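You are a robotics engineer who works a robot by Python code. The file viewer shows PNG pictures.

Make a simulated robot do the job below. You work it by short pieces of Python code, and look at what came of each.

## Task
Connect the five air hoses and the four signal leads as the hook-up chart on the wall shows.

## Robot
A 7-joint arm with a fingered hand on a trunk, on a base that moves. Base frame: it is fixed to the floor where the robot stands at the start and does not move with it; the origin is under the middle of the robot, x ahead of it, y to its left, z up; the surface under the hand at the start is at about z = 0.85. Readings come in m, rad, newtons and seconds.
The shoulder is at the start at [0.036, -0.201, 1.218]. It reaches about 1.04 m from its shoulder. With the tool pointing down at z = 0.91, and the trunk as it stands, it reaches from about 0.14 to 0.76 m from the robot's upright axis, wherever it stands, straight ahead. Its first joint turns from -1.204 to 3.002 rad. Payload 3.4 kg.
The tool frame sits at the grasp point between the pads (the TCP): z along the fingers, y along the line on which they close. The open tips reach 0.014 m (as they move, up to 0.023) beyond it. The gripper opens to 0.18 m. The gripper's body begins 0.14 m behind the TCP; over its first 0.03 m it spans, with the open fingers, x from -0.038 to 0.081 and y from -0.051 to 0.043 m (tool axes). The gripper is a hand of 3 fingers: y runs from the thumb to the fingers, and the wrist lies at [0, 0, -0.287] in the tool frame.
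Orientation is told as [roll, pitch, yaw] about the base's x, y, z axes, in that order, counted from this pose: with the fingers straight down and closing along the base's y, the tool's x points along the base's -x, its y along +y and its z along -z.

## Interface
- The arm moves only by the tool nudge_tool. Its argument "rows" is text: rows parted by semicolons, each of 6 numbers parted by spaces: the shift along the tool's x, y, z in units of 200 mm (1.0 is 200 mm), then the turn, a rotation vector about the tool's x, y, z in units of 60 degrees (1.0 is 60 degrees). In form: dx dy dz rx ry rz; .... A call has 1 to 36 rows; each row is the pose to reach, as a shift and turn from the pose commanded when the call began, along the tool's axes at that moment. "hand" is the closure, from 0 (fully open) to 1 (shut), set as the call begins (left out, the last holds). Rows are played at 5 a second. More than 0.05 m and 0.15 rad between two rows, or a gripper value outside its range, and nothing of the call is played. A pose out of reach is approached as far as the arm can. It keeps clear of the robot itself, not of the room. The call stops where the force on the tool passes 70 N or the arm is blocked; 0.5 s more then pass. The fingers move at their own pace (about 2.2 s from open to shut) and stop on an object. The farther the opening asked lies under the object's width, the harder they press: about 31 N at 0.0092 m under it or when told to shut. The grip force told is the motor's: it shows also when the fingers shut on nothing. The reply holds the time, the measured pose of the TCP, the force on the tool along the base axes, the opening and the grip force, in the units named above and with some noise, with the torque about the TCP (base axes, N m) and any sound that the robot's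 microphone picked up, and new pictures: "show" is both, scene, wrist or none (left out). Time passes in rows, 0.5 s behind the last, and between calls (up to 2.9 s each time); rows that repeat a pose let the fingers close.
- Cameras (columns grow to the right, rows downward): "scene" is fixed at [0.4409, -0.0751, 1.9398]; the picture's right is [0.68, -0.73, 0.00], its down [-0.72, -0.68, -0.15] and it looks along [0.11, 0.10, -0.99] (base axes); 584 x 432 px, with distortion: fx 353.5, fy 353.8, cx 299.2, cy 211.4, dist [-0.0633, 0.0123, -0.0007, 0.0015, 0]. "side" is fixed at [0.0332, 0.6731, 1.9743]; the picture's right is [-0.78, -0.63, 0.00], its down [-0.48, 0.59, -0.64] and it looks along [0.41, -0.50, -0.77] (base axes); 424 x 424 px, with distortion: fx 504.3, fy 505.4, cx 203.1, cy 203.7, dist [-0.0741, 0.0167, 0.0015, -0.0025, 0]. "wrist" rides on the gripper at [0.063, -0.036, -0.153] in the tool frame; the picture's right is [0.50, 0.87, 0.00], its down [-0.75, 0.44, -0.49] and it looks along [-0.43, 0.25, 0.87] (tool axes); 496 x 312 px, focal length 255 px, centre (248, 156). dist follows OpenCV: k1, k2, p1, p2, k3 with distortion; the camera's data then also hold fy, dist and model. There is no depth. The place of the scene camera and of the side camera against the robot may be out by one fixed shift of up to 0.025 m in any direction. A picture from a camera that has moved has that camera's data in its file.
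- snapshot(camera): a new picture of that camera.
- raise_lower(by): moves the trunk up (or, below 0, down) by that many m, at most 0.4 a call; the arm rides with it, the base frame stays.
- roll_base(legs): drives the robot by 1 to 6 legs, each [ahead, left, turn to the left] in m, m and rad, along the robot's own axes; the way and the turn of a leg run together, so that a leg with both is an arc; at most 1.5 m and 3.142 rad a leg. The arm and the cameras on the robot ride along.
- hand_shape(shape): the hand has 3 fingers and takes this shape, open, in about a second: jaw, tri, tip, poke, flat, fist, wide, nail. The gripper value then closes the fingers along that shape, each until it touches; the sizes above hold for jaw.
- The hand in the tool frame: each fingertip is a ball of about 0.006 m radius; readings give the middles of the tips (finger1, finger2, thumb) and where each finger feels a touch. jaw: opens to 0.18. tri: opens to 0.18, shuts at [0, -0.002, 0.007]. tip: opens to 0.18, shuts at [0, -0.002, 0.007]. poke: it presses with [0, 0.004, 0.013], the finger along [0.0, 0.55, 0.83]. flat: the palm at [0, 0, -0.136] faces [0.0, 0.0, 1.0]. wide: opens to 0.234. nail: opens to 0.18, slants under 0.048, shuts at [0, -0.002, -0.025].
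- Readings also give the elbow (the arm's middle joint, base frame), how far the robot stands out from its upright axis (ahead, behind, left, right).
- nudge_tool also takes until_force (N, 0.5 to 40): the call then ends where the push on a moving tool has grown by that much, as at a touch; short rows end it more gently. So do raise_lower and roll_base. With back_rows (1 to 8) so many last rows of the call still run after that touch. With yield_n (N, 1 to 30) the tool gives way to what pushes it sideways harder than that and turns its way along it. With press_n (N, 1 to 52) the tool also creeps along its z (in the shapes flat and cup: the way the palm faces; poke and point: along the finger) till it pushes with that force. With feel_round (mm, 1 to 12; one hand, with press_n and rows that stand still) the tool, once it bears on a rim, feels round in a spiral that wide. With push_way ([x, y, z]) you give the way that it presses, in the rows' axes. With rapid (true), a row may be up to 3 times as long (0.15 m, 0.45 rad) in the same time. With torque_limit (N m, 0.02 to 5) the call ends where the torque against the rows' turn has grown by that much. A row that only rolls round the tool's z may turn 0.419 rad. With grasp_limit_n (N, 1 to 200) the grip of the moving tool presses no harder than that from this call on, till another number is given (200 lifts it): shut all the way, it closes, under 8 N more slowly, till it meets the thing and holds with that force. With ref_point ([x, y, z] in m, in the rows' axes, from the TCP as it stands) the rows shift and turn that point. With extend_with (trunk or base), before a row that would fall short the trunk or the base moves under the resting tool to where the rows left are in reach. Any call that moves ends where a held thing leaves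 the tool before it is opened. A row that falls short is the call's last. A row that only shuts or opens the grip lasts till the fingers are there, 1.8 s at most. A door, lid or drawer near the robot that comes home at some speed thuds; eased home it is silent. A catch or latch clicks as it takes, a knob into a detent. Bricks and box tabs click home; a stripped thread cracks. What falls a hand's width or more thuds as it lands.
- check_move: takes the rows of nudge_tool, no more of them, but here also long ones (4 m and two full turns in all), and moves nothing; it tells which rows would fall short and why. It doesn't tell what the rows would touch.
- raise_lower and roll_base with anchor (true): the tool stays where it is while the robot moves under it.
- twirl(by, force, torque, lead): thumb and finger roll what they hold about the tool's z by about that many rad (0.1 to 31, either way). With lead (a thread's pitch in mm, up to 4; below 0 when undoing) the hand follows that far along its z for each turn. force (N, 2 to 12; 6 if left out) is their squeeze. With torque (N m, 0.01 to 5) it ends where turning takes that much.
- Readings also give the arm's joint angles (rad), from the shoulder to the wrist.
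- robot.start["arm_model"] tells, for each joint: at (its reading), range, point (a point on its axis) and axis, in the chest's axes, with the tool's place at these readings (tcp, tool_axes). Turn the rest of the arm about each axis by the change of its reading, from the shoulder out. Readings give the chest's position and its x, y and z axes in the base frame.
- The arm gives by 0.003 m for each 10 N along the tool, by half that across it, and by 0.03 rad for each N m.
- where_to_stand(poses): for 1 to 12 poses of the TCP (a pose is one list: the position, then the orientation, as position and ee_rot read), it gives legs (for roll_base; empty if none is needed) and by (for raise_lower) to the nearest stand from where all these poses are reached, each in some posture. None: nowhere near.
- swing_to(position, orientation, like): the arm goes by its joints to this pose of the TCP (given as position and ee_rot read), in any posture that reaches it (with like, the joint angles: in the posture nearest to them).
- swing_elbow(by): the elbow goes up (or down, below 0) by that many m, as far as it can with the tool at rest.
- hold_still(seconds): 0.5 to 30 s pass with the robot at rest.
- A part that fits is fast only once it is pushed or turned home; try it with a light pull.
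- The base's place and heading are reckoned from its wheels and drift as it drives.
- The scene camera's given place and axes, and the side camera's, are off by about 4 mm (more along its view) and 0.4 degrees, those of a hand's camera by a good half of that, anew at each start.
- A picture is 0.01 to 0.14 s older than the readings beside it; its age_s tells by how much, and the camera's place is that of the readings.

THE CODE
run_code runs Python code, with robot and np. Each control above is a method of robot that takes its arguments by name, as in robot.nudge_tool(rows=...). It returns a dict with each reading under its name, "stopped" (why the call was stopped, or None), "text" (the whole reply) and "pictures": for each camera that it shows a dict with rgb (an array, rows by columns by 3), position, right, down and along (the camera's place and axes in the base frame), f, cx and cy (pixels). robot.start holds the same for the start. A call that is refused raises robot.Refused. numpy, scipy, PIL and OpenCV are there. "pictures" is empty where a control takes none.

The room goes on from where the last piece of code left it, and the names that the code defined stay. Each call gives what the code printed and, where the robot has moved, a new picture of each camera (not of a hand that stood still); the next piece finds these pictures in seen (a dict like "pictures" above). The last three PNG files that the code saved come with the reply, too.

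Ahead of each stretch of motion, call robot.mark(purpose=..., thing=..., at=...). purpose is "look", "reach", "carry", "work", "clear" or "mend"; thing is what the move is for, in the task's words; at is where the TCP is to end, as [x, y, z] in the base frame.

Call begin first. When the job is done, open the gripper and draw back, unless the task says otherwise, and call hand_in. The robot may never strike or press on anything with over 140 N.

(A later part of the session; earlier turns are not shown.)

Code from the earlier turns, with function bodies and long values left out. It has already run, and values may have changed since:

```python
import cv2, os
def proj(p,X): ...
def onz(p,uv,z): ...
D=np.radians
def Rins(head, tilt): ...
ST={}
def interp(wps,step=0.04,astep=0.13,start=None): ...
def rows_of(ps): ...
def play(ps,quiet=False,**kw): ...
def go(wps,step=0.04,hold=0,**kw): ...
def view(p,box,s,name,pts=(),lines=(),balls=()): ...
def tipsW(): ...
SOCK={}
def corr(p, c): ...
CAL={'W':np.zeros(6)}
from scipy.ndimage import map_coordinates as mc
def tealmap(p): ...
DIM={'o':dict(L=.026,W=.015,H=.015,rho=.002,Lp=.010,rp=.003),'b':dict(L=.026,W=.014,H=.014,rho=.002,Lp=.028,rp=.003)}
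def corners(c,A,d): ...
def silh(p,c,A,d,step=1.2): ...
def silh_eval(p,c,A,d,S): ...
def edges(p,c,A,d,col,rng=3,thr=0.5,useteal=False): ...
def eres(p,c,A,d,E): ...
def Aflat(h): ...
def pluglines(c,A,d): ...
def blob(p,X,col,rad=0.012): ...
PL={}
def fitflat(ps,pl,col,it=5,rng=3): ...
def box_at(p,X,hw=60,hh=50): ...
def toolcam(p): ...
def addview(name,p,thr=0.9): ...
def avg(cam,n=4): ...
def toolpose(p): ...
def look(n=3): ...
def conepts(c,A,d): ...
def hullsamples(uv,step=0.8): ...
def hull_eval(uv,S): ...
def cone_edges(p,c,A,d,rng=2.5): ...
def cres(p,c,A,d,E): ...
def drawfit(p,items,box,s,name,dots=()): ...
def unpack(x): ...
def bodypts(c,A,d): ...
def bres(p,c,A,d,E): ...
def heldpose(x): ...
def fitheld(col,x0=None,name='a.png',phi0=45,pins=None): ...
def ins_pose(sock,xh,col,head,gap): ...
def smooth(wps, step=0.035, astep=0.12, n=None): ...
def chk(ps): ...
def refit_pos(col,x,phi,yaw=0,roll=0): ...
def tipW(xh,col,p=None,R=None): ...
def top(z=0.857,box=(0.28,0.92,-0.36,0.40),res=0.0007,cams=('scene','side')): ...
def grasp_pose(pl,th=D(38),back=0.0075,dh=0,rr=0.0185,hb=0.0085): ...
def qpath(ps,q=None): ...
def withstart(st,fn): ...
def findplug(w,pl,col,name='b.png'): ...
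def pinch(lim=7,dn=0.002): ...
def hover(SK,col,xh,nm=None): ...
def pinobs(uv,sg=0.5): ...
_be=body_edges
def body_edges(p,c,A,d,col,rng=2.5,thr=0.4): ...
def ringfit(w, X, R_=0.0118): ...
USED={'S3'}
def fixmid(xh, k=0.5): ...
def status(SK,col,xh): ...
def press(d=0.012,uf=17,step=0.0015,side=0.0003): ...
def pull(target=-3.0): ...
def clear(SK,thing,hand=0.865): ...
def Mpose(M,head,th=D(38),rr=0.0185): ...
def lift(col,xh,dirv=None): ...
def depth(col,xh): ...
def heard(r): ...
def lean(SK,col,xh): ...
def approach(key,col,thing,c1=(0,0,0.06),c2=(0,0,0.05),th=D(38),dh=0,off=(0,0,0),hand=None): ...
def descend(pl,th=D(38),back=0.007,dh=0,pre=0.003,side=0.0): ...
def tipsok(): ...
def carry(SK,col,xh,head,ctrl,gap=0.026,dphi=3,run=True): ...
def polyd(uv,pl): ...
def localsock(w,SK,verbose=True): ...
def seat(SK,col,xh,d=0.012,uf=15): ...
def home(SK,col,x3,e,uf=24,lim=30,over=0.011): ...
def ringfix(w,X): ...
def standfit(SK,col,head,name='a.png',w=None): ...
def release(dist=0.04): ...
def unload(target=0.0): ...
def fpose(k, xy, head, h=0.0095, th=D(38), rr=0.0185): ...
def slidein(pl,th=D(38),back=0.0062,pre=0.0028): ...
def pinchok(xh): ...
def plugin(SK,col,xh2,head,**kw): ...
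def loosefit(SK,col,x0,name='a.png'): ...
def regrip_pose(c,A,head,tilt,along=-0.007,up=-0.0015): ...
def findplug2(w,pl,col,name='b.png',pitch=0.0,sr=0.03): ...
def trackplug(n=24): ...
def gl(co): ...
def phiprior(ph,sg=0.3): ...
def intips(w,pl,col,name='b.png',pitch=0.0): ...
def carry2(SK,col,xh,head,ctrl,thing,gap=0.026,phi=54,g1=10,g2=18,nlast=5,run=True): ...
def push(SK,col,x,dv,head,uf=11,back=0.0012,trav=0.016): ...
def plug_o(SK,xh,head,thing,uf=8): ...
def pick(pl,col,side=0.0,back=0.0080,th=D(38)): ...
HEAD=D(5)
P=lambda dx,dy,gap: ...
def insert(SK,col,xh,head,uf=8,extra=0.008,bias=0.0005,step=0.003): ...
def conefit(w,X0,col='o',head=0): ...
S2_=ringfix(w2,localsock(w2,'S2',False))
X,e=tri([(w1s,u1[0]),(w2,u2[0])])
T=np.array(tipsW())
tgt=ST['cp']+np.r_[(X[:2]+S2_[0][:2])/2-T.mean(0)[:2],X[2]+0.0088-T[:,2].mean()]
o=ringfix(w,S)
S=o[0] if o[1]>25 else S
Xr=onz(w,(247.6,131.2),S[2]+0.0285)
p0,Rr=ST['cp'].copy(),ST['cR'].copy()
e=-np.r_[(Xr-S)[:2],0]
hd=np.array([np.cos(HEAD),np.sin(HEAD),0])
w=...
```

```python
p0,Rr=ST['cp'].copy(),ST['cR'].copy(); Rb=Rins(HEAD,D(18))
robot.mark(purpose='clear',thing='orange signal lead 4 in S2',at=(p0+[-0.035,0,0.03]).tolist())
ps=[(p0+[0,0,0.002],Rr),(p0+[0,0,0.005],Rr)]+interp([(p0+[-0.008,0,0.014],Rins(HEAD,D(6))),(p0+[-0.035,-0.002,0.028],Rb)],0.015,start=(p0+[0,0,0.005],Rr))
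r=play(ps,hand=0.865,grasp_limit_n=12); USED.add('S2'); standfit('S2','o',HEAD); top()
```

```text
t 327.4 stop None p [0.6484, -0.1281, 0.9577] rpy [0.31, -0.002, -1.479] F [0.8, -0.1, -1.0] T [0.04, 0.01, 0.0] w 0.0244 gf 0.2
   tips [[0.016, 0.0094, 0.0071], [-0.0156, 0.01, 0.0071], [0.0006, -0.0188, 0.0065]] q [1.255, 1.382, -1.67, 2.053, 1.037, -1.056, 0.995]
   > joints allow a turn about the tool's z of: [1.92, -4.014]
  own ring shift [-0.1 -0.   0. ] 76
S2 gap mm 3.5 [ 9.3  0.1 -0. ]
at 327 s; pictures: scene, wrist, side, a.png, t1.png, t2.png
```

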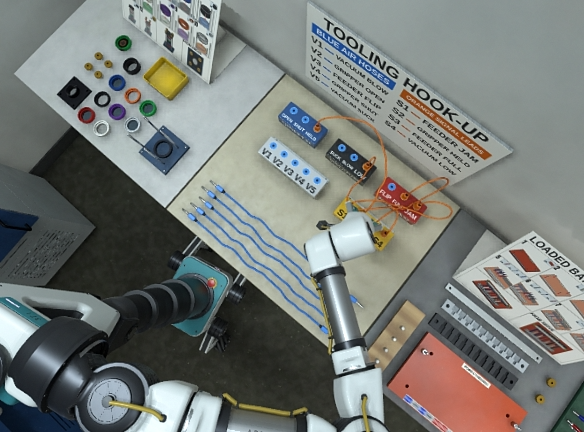

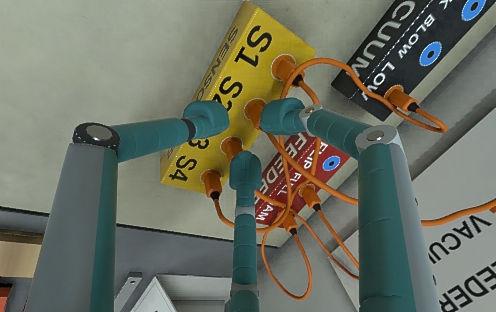

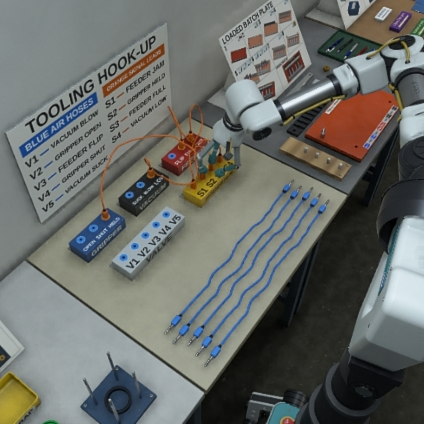

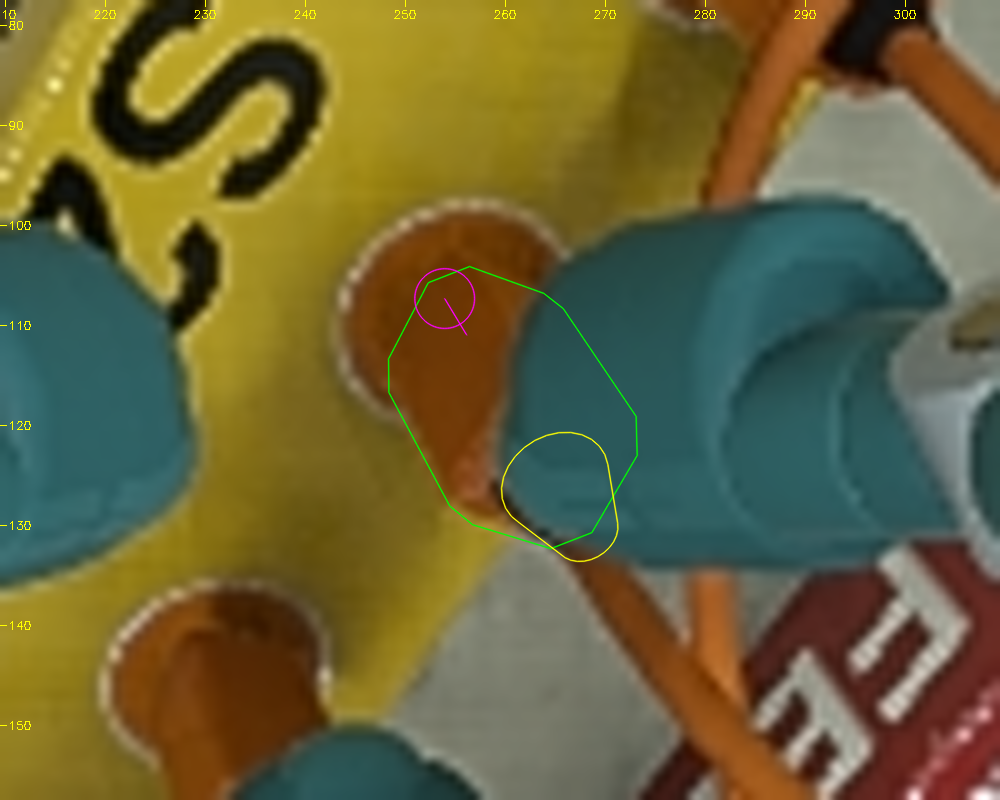

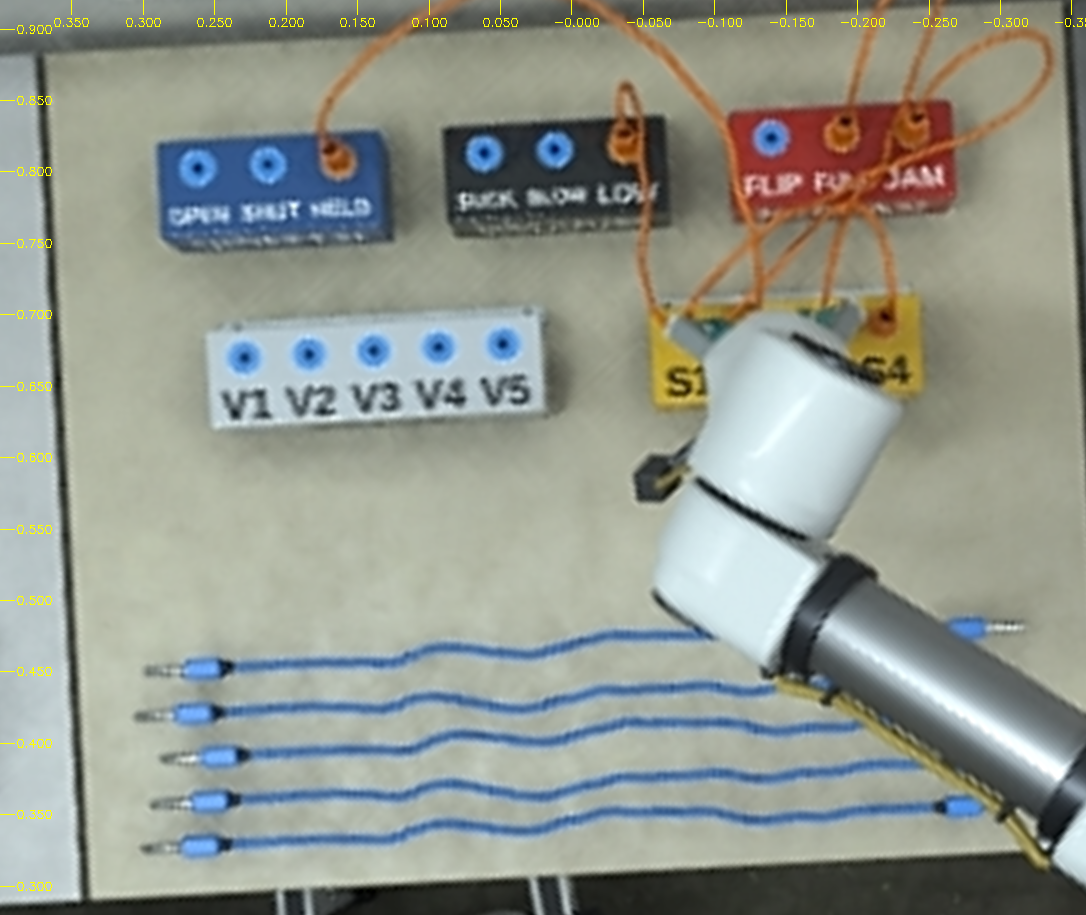

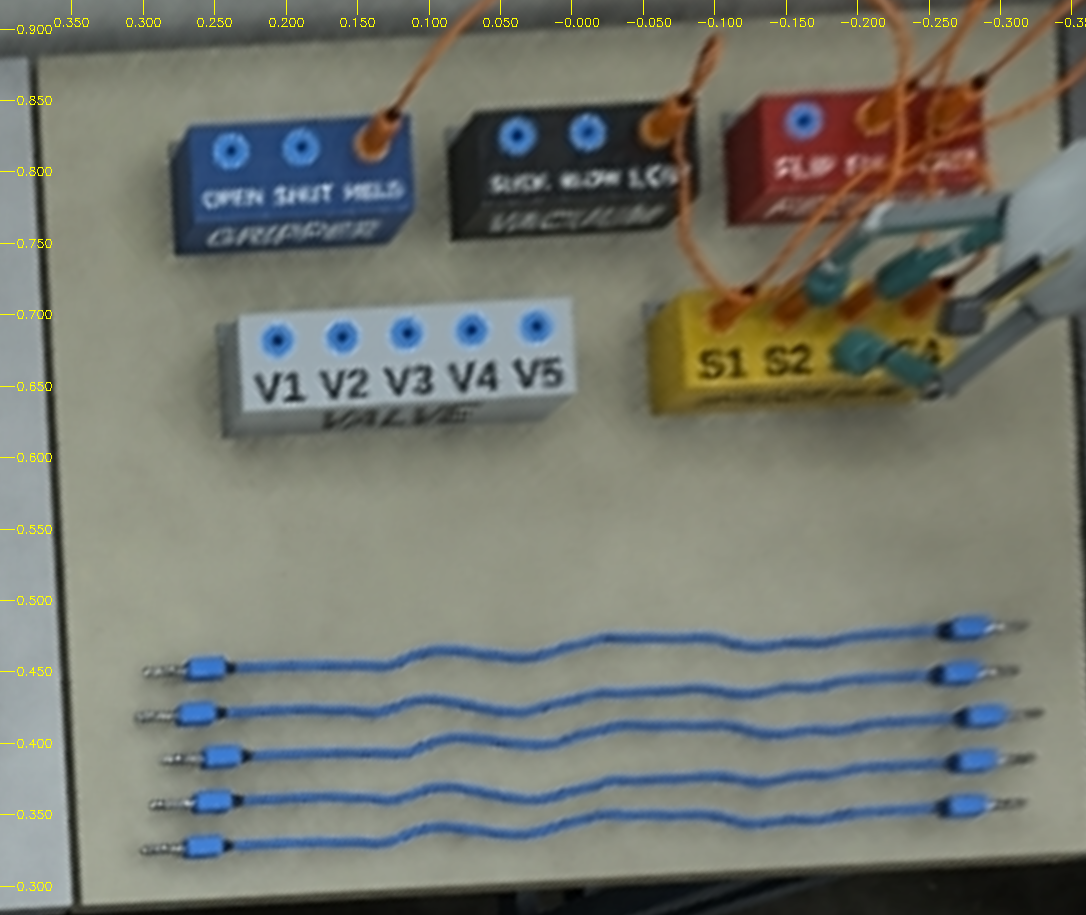

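```python
for k in ('b1L','b3L','b4L'):
    gp,gR=grasp_pose(PL[k]); o=qpath(smooth([(ST['cp']+[-0.1,0,0.05],ST['cR']),(gp+[0,-0.06,0.13],gR),(gp,gR)])); print(k,o[-1][0].round(2),round(o[-1][1],4))
w=approach('b1L','b','blue air hose 1: left plug',c1=(-0.10,0.03,0.02),c2=(0,0,0.06))
```

```text
b1L [ 0.11  0.55 -0.57  2.12  0.92 -1.3   2.54] 0.0
b3L [-0.11  0.43 -0.44  2.27  0.78 -1.43  2.47] 0.0
b4L [-0.18  0.37 -0.44  2.31  0.72 -1.47  2.43] 0.0
t 331.6 stop None p [0.4535, 0.2332, 0.8976] rpy [-0.663, -0.005, -3.089] F [-0.5, 0.4, 0.7] T [-0.01, -0.01, -0.03] w 0.0244 gf 0.1
   tips [[0.016, 0.0094, 0.0071], [-0.0156, 0.01, 0.0071], [0.0006, -0.0188, 0.0065]] q [0.939, 1.014, -1.616, 2.204, 1.03, -0.663, 3.0]
   > joints allow a turn about the tool's z of: [0.0, -6.283]
plug [0.4508 0.2591 1.6384] deg 93.9 n 118 rms 0.33
at 332 s; pictures: scene, wrist, side, b.png
```

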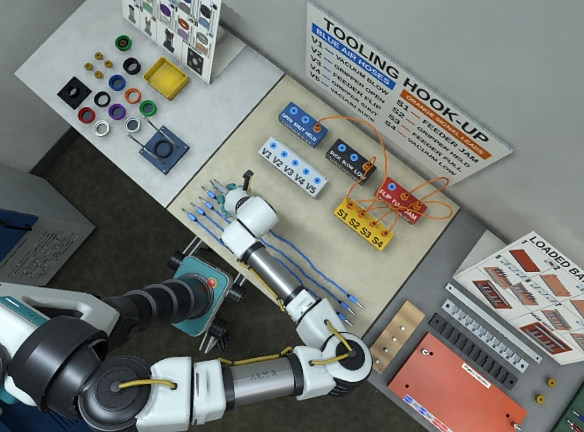

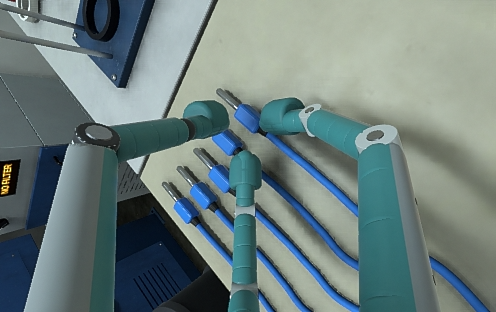

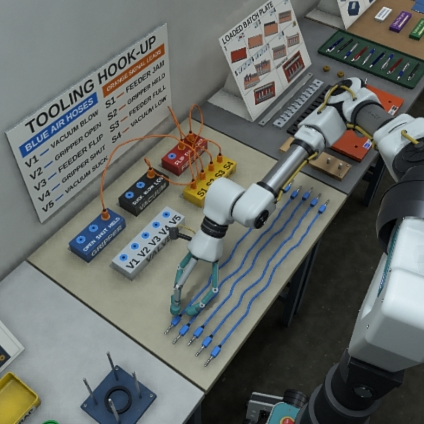

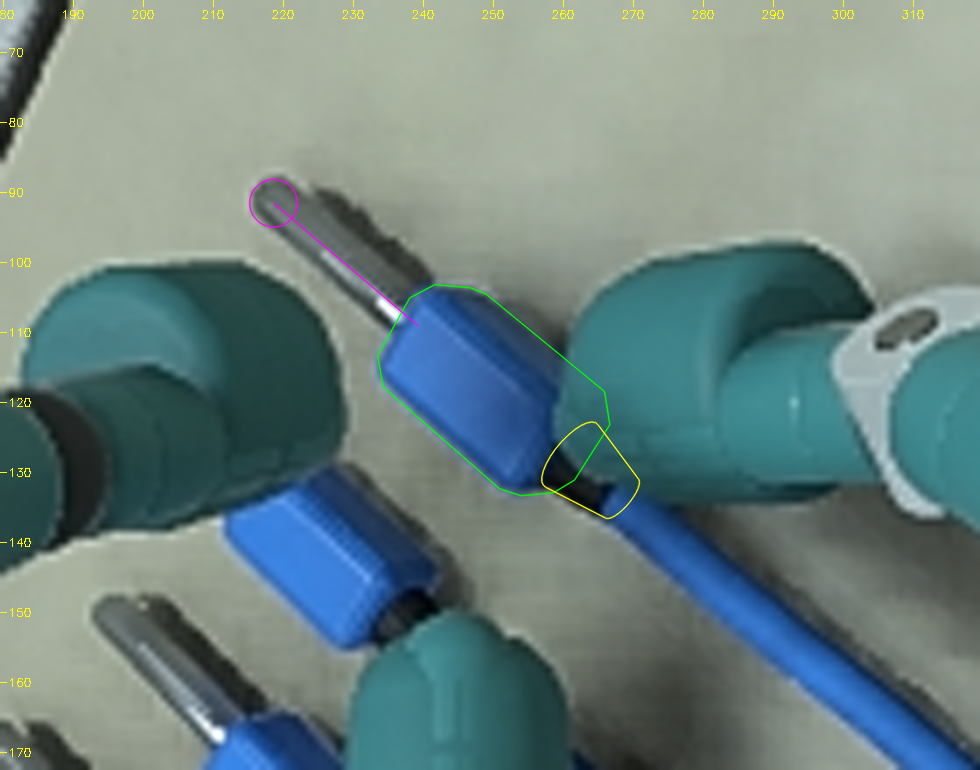

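```python
pl=PL['b1L'].copy(); gp,gR=grasp_pose(pl,D(38),0.008)
t=robot.check_move(rows=rows_of(interp([(gp,gR)],0.01)))['text']; print(t)
xh0=pick(pl,'b',side=-0.0025) if t.startswith('every row') else None
```

```text
every row is in reach
fingertips at the last pose, as now bent (base frame): [[0.468, 0.25, 0.86], [0.436, 0.247, 0.859], [0.45, 0.271, 0.877]]
t 333.5 stop None p [0.4544, 0.2518, 0.8691] rpy [-0.663, 0.003, -3.072] F [0.0, -0.3, 1.8] T [-0.02, 0.02, 0.0] w 0.0243 gf 0.0
   tips [[0.016, 0.0094, 0.0071], [-0.0153, 0.0085, 0.0066], [0.0006, -0.0188, 0.0065]] q [0.864, 0.939, -1.581, 2.126, 0.99, -0.661, 2.974]
   > touch: [[0.0142, 0.0118, 0.0147], [-0.0135, 0.0123, 0.0161], -]
   > joints allow a turn about the tool's z of: [0.175, -6.283]
TCP err [ 1.1  0.1 -0.4] tips h [8.0, 8.9, 25.8]
plug [0.4521 0.2586 0.8582] deg [92.3  3.4 -0.3] n 115 rms 0.41
tips in plug frame [[-9.3, -18.5, -0.3], [-9.9, 12.8, 0.7], [11.0, -2.5, 18.9]]
t 334.8 stop None p [0.4539, 0.2523, 0.8673] rpy [-0.666, 0.005, -3.073] F [0.2, 0.4, 2.9] T [0.04, 0.0, 0.01] w 0.0143 gf 6.8
   tips [[0.0113, 0.0047, 0.0067], [-0.0115, 0.006, 0.0057], [-0.0007, -0.0087, 0.0057]] q [0.86, 0.935, -1.581, 2.121, 0.988, -0.658, 2.972]
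   > mean force: [-0.06, -0.18, 2.25]
   > touch: [[0.0071, 0.0047, 0.0077], [-0.0074, 0.0051, 0.006], [0.0003, -0.0088, 0.0108]]
   > joints allow a turn about the tool's z of: [0.175, -6.283]
tips h [9.0, 8.9, 18.0]
held: phi 46.2 yaw -0.2 roll -0.8 sd [1.3 0.4 1.2] tips in plug frame mm [[-5.3, -11.4, -0.3], [-6.9, 11.4, -0.3], [3.3, 0.5, 10.2]] n 54 18 rms 0.75
at 335 s; pictures: scene, wrist, side, b.png, a.png
```

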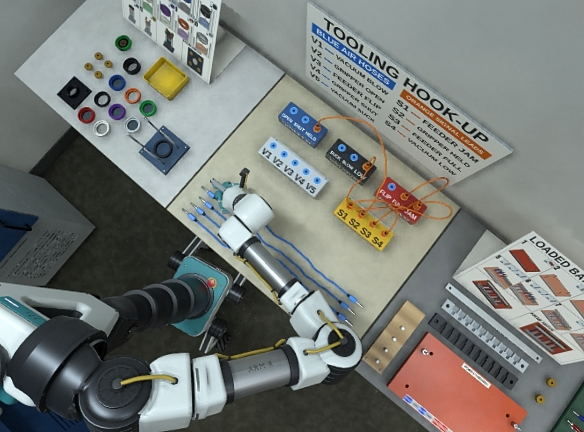

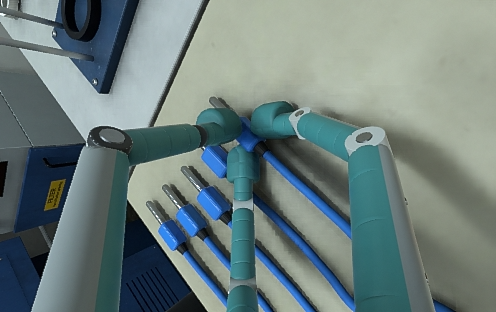

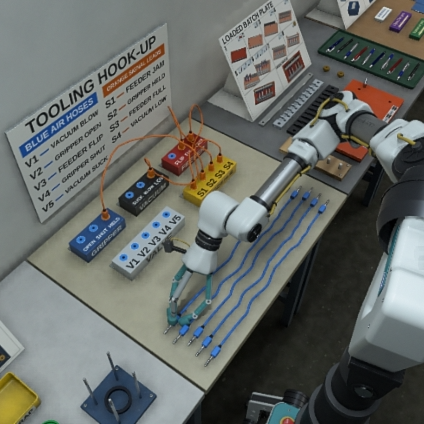

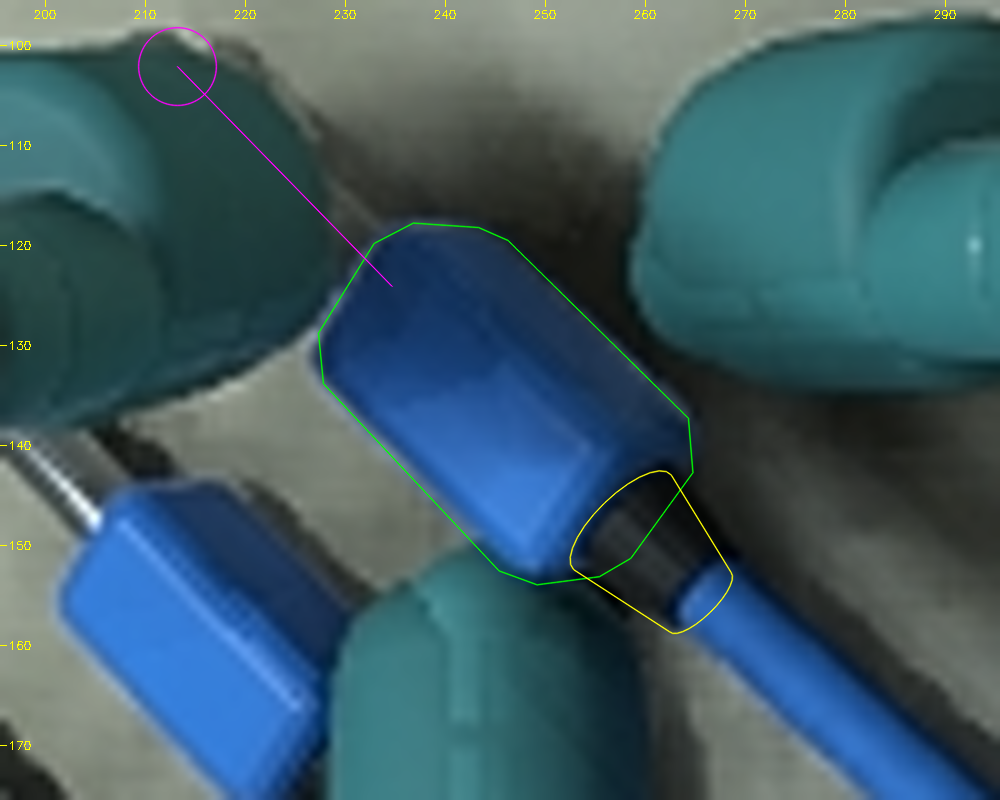

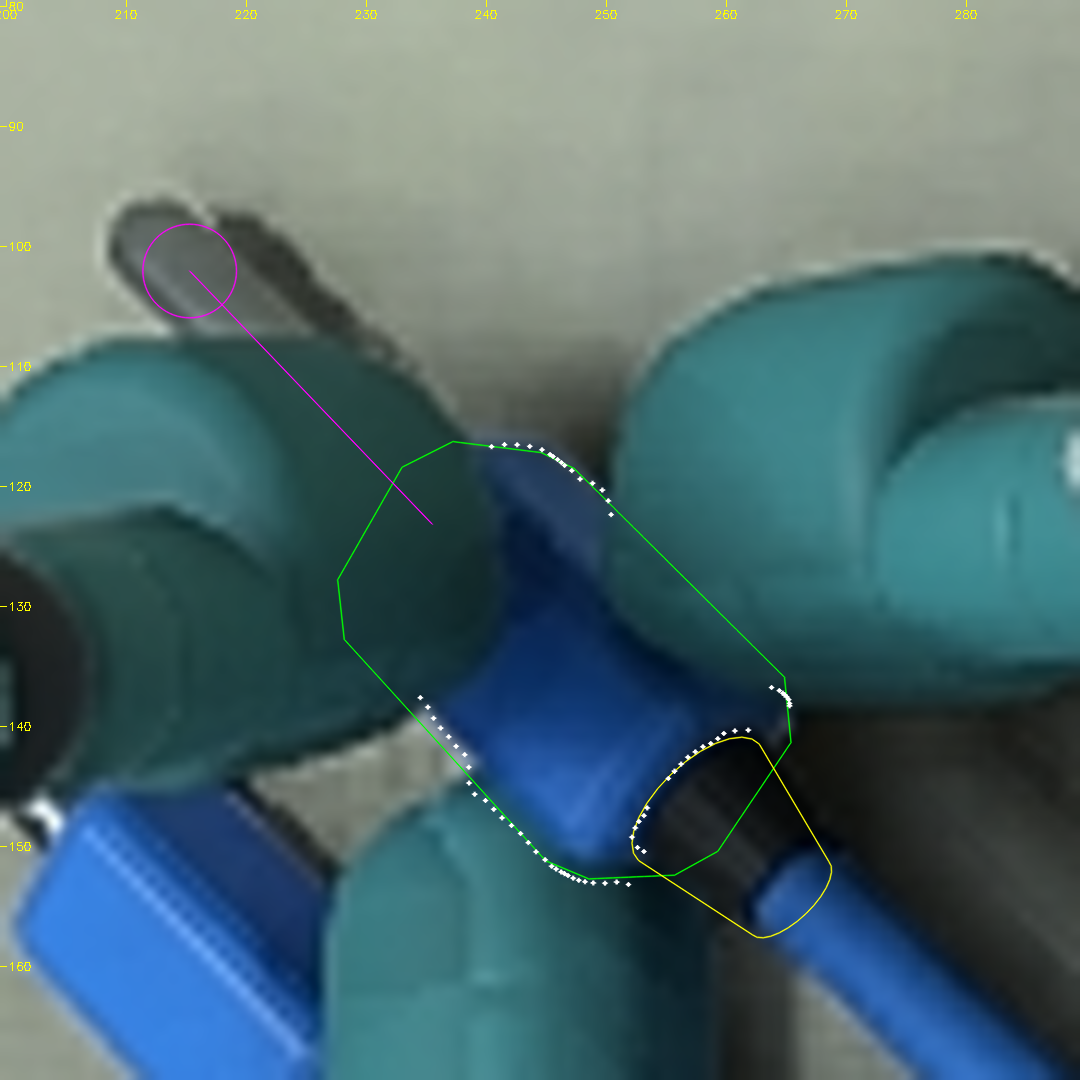

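```python
xh0=fitheld('b',xh0,pins=pinobs(np.array([212.6,100.4]),0.3))
im=ST['W']['rgb']; print(im[144:156,247]); print(im[146,238:246])
```

```text
held: phi 42.9 yaw -0.6 roll -0.5 sd [0.4 0.4 0.9] tips in plug frame mm [[-5.5, -11.4, -0.4], [-7.4, 11.4, -0.4], [3.5, 0.7, 9.5]] n 56 19 rms 0.87
[[ 43  95 173]
 [ 43  97 177]
 [ 45  99 180]
 [ 52 107 188]
 [ 59 114 195]
 [ 42  97 172]
 [ 42  93 154]
 [ 18  63 101]
 [ 19  61  77]
 [ 34  74  80]
 [ 35  75  80]
 [ 36  78  83]]
[[ 41  88  98]
 [ 38  88 100]
 [ 40  90 107]
 [ 32  83 112]
 [ 31  83 130]
 [ 27  81 145]
 [ 33  89 165]
 [ 45 101 182]]
at 335 s; pictures: a.png
```

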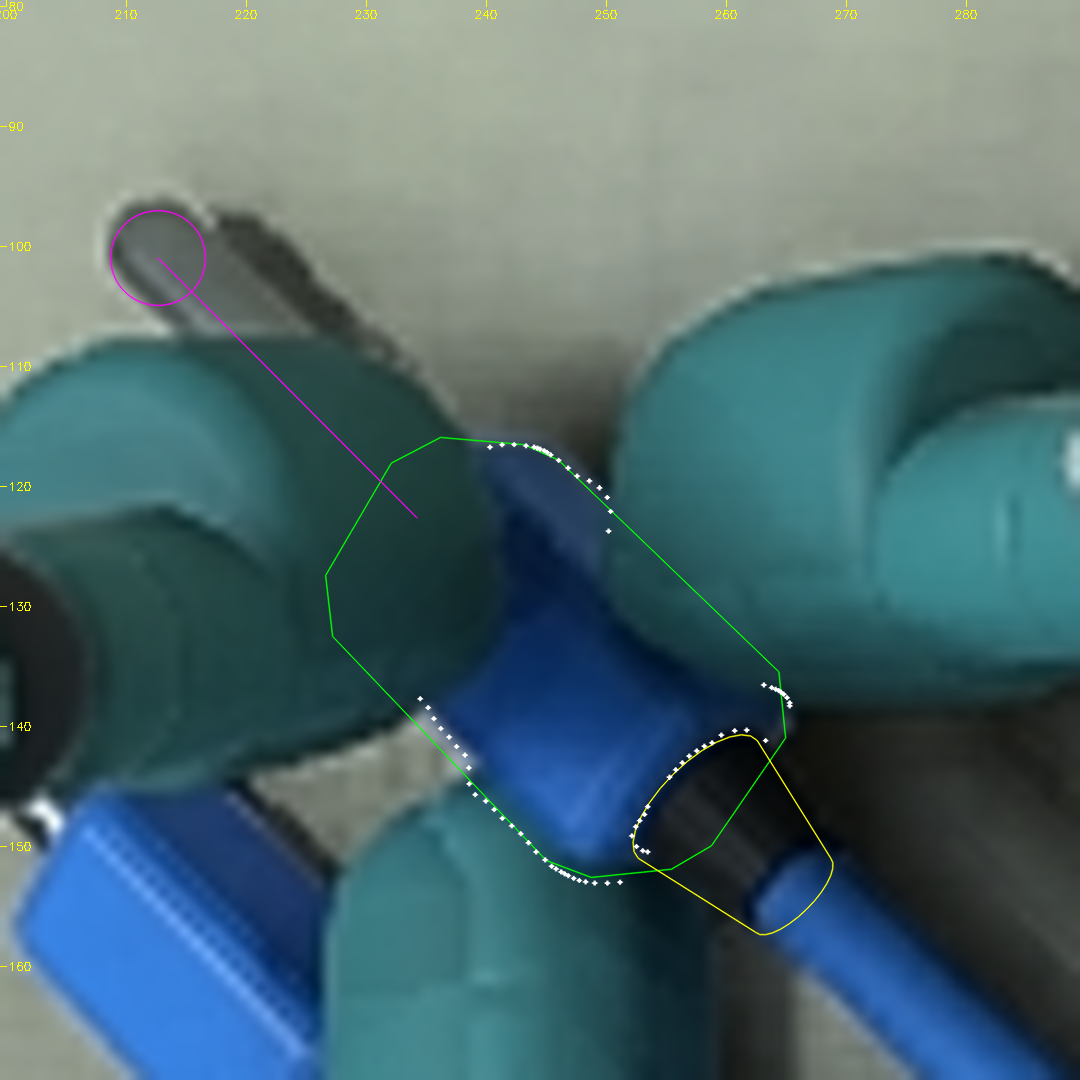

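```python
def body_edges(p,c,A,d,col,rng=2.5,thr=0.4):
    S,tg,tl=_be(p,c,A,d,col,rng,thr)
    if len(S):
        dt=cv2.distanceTransform((~tealmap(p)).astype(np.uint8),cv2.DIST_L2,3); tl=tl|(mc(dt,[tg[:,1],tg[:,0]],order=1)<3.0)
        if col=='b':
            uv,n=hull_eval(proj(p,bodypts(c,A,d)),S); tg=tg-n*tl[:,None]*1.0
    return S,tg,tl
xh0=fitheld('b',xh0,pins=pinobs(np.array([212.6,100.4]),0.3),name=None)
HEAD=D(8)
xh2=carry2('OPEN','b',xh0,HEAD,[('s',(0.03,0.06,0.18),0.2),('e',(-0.16,0.05,0.15),0.9),('e',(-0.01,0,0.04),1)],'blue air hose 1: left plug to GRIPPER OPEN',phi=53,gap=0.022)
```

```text
held: phi 42.5 yaw -0.3 roll 1.1 sd [0.5 0.4 1.4] tips in plug frame mm [[-6.1, -11.4, 0.8], [-7.8, 11.4, 0.2], [3.1, 0.8, 10.3]] n 53 19 rms 0.48
mid None 0.0118 [0.5, 0.3, -0.2] [[0.0094, 0.0069, 0.0064], [-0.0109, 0.0053, 0.0067], [-0.0003, -0.0061, 0.0053]]
t 341.8 stop None p [0.7837, 0.2509, 0.9647] rpy [0.647, 0.001, -1.431] F [-0.3, 0.5, -0.4] T [0.0, 0.0, -0.02] w 0.0105 gf 18.5
   tips [[0.0104, 0.0064, 0.0064], [-0.0103, 0.0052, 0.006], [-0.0006, -0.0037, 0.0036]] q [1.414, 0.513, -1.944, 1.607, 0.667, -1.049, 1.623]
   > touch: [[0.006, 0.0067, 0.0063], [-0.0087, 0.0053, 0.0058], [-0.0011, 0.0, 0.0076]]
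   > joints allow a turn about the tool's z of: [2.793, -5.061]
W27  OPEN:0.97(-0.8,1.7)
held: phi 48.8 yaw -4.9 roll -0.1 sd [2.2 0.6 0.9] tips in plug frame mm [[-5.4, -10.3, 1.2], [-6.7, 10.4, 2.4], [-1.8, 1.0, 10.7]] n 46 46 rms 1.15
at 342 s; pictures: scene, wrist, side, a.png, b.png
```

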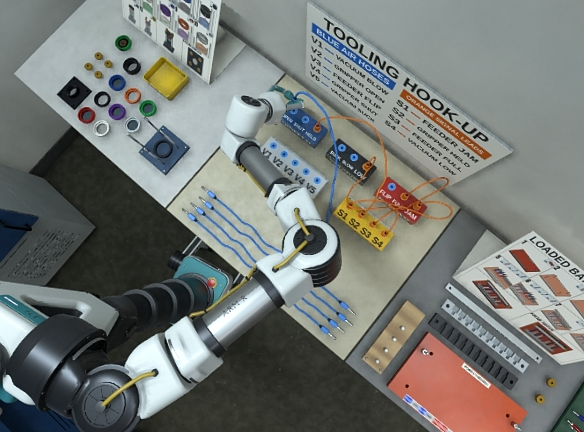

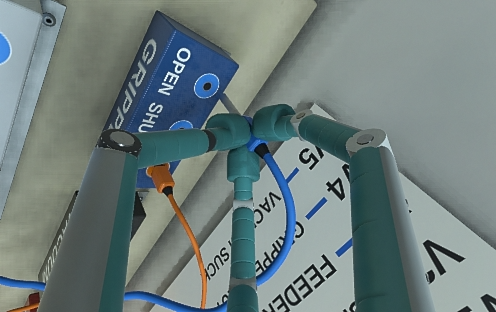

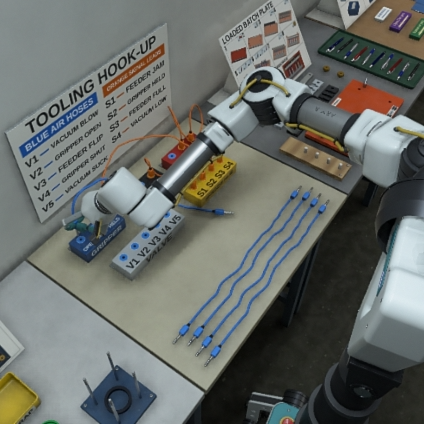

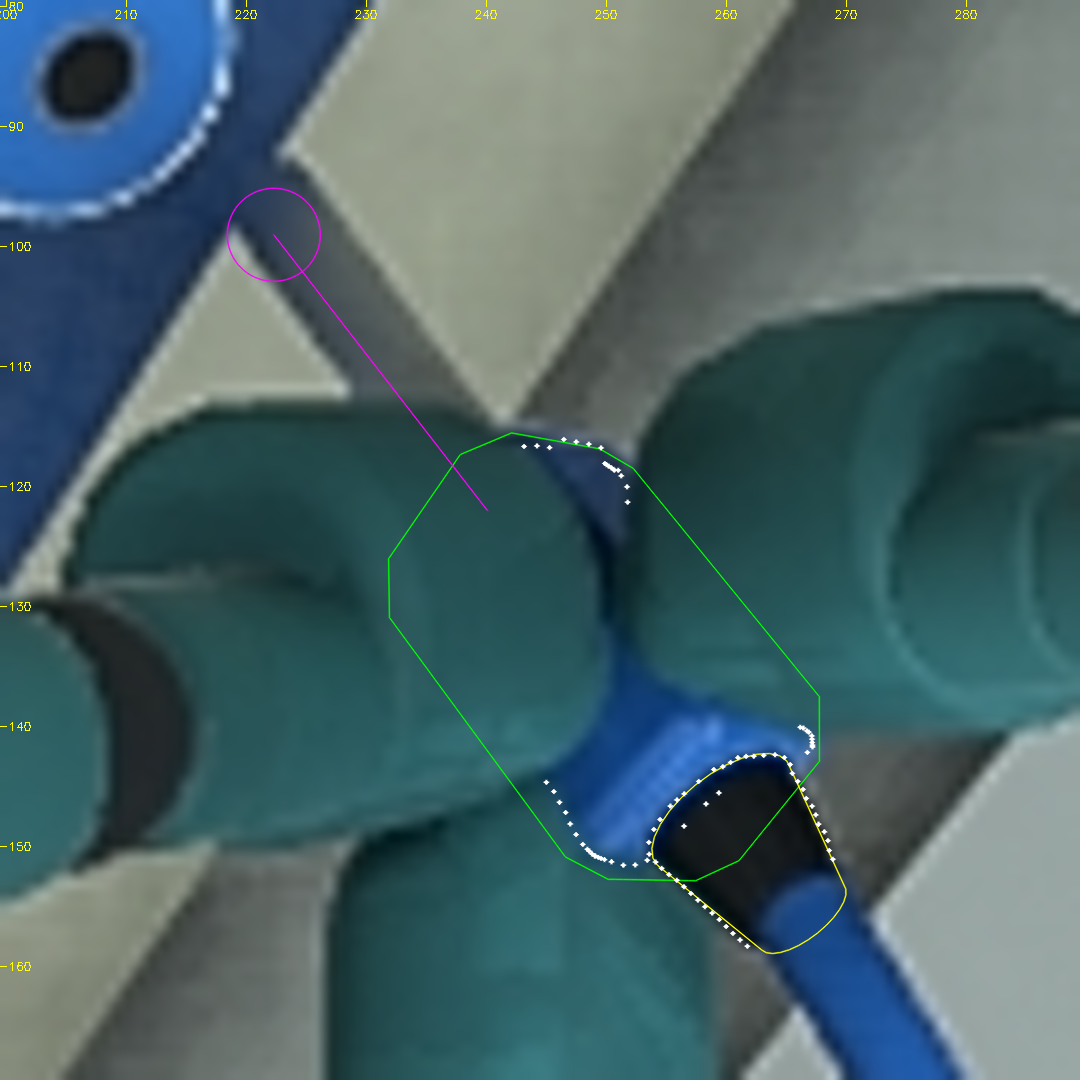

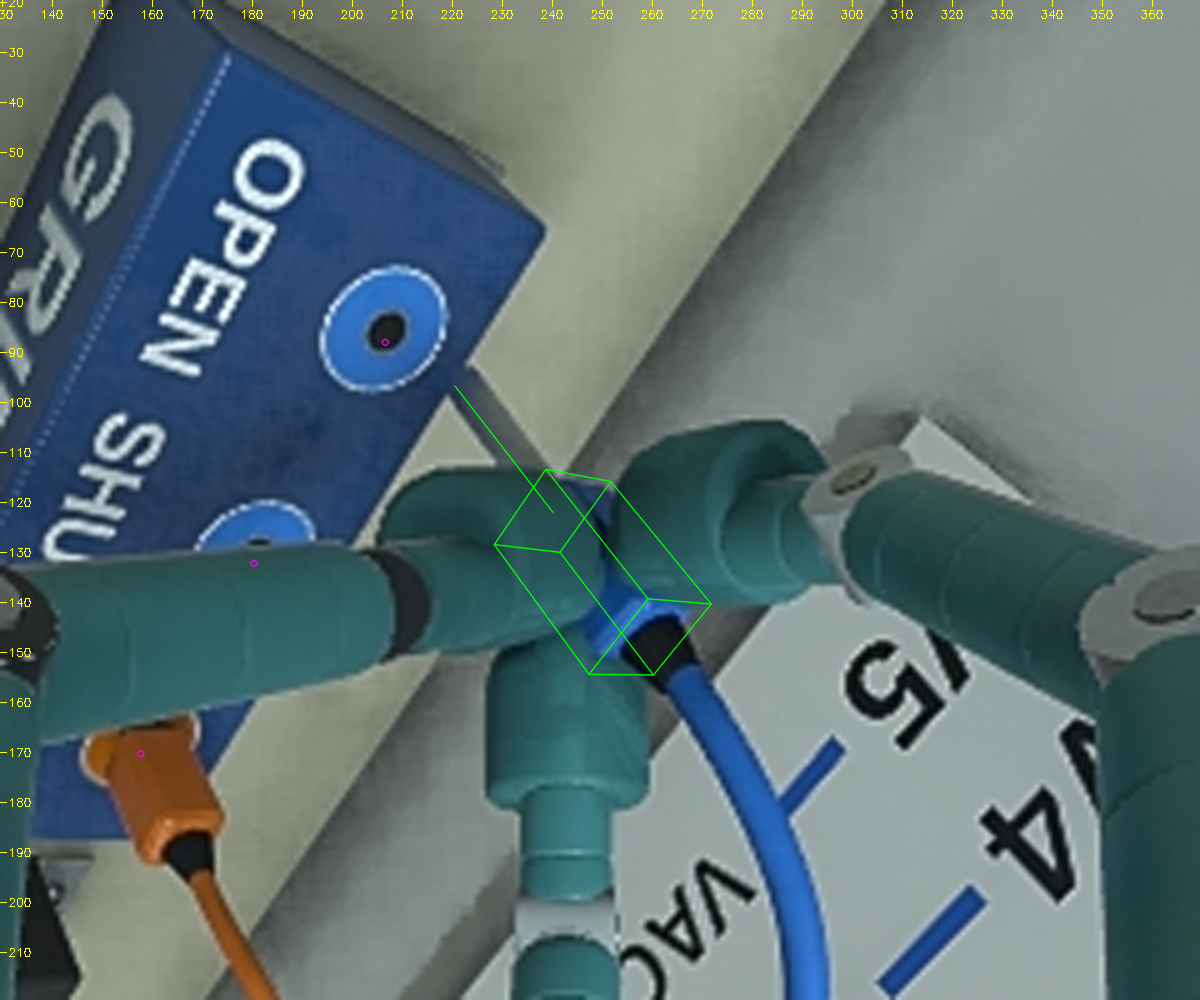

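```python
w=look(10); w_=dict(w,rgb=np.clip((w['rgb'].astype(float)-20)*2.5,0,255).astype(np.uint8)); view(w_,(200,75,260,125),16,'w.png')
ps_=corr(avg('side',12),CAL['SD']); c,A=heldpose(xh2); cw=ST['p']+ST['R']@c
drawfit(ps_,[(cw,ST['R']@A,DIM['b'])],box_at(ps_,cw,22,22),20,'s.png'); view(ps_,box_at(ps_,cw,22,22),20,'s2.png',pts=[SOCK['OPEN']])
```

```text
at 342 s; pictures: w.png, s.png, s2.png
```

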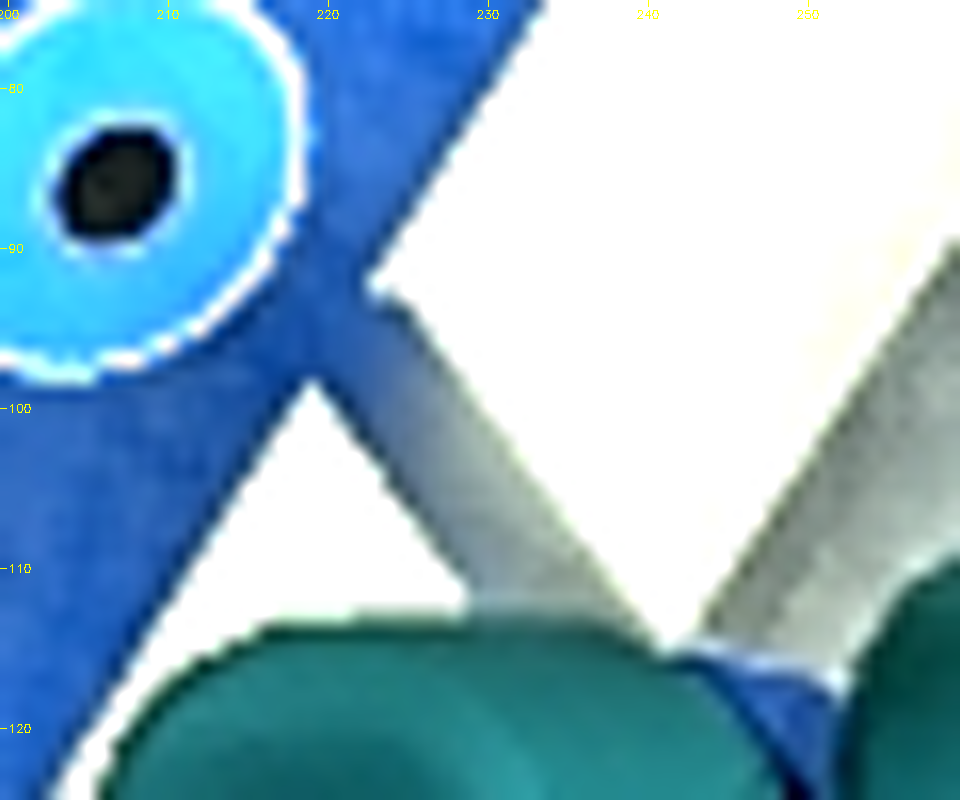

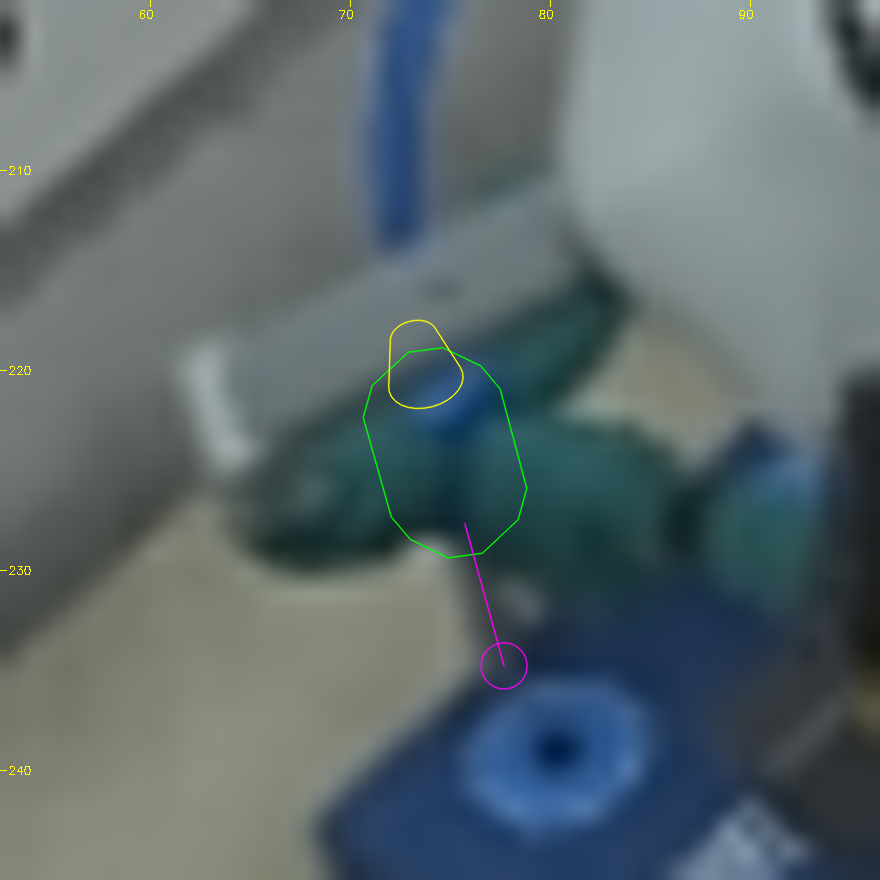

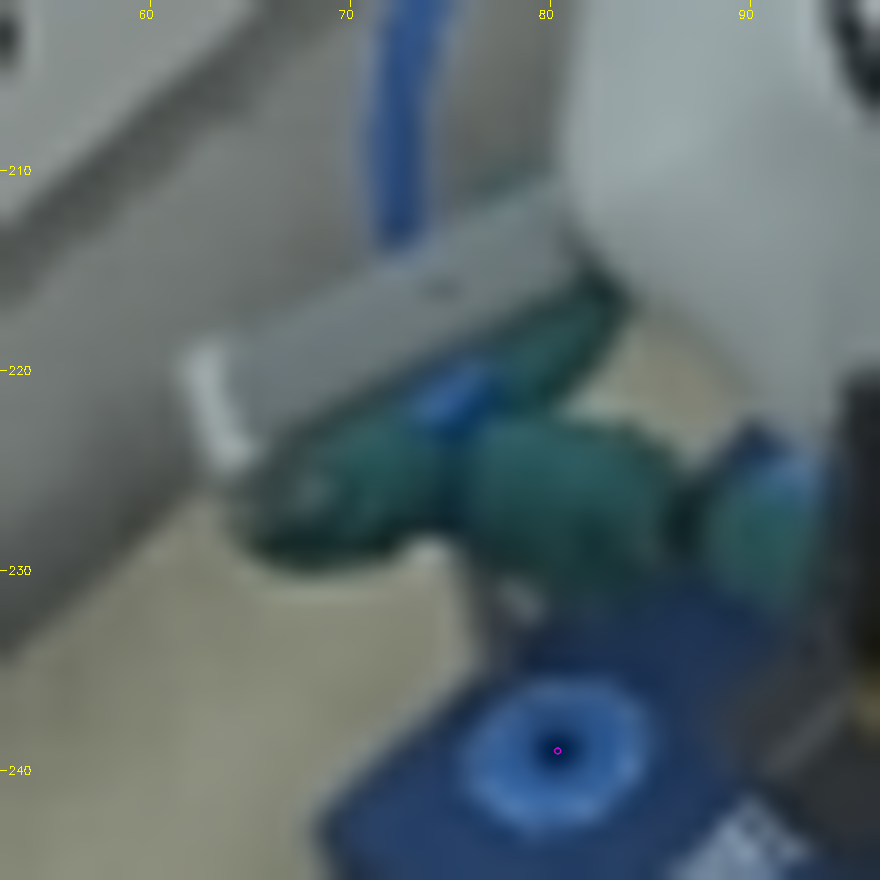

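```python
xx=fitheld('b',xh2,pins=pinobs(np.array([222.3,96.8]),0.15),name='c.png'); xh=fixmid(xx)
S=localsock(w,'OPEN'); print('tip-S',((tipW(xh,'b')-S)*1e3).round(1))
robot.mark(purpose='work',thing='blue air hose 1: push plug into GRIPPER OPEN',at=ins_pose(S,xh,'b',HEAD,-0.030)[0].tolist())
r=go([ins_pose(S,xh,'b',HEAD,0.004)+(0.007,)],hold=1)
w=look(6); c,A=heldpose(xh); drawfit(w,[(ST['p']+ST['R']@c,ST['R']@A,DIM['b'])],(195,70,275,160),11,'a.png'); S2_=localsock(w,'OPEN'); print('tip-S',((tipW(xh,'b')-S2_)*1e3).round(1))
```

```text
held: phi 47.5 yaw -6.8 roll 0.7 sd [0.4 0.4 1.2] tips in plug frame mm [[-5.4, -10.3, 1.5], [-7.3, 10.3, 2.4], [-1.9, 1.3, 10.7]] n 44 46 rms 1.38
  ring OPEN [-0.4  1.4 -1. ] 11.09 70
  ring HELD [ 1.  -0.2 -1. ] 10.96 54
tip-S [-3.7  5.6 24.2]
t 343.5 stop None p [0.7826, 0.2488, 0.9439] rpy [0.743, -0.12, -1.42] F [-0.4, 0.3, -0.5] T [0.0, 0.0, 0.02] w 0.0097 gf 17.9
   tips [[0.0091, 0.0067, 0.0054], [-0.0103, 0.0052, 0.006], [-0.0001, -0.0027, 0.0053]] q [1.365, 0.459, -2.0, 1.574, 0.504, -1.127, 1.677]
   > touch: [[0.0062, 0.006, 0.0062], [-0.0083, 0.0052, 0.0061], [-0.0009, 0.0001, 0.0082]]
   > joints allow a turn about the tool's z of: [2.793, -5.061]
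  ring OPEN [ 0.   1.3 -0.5] 11.1 62
  ring HELD [ 0.5  1.2 -0.4] 11.06 52
tip-S [ 0.4 -0.6  3.4]
at 343 s; pictures: scene, wrist, side, c.png, a.png
```

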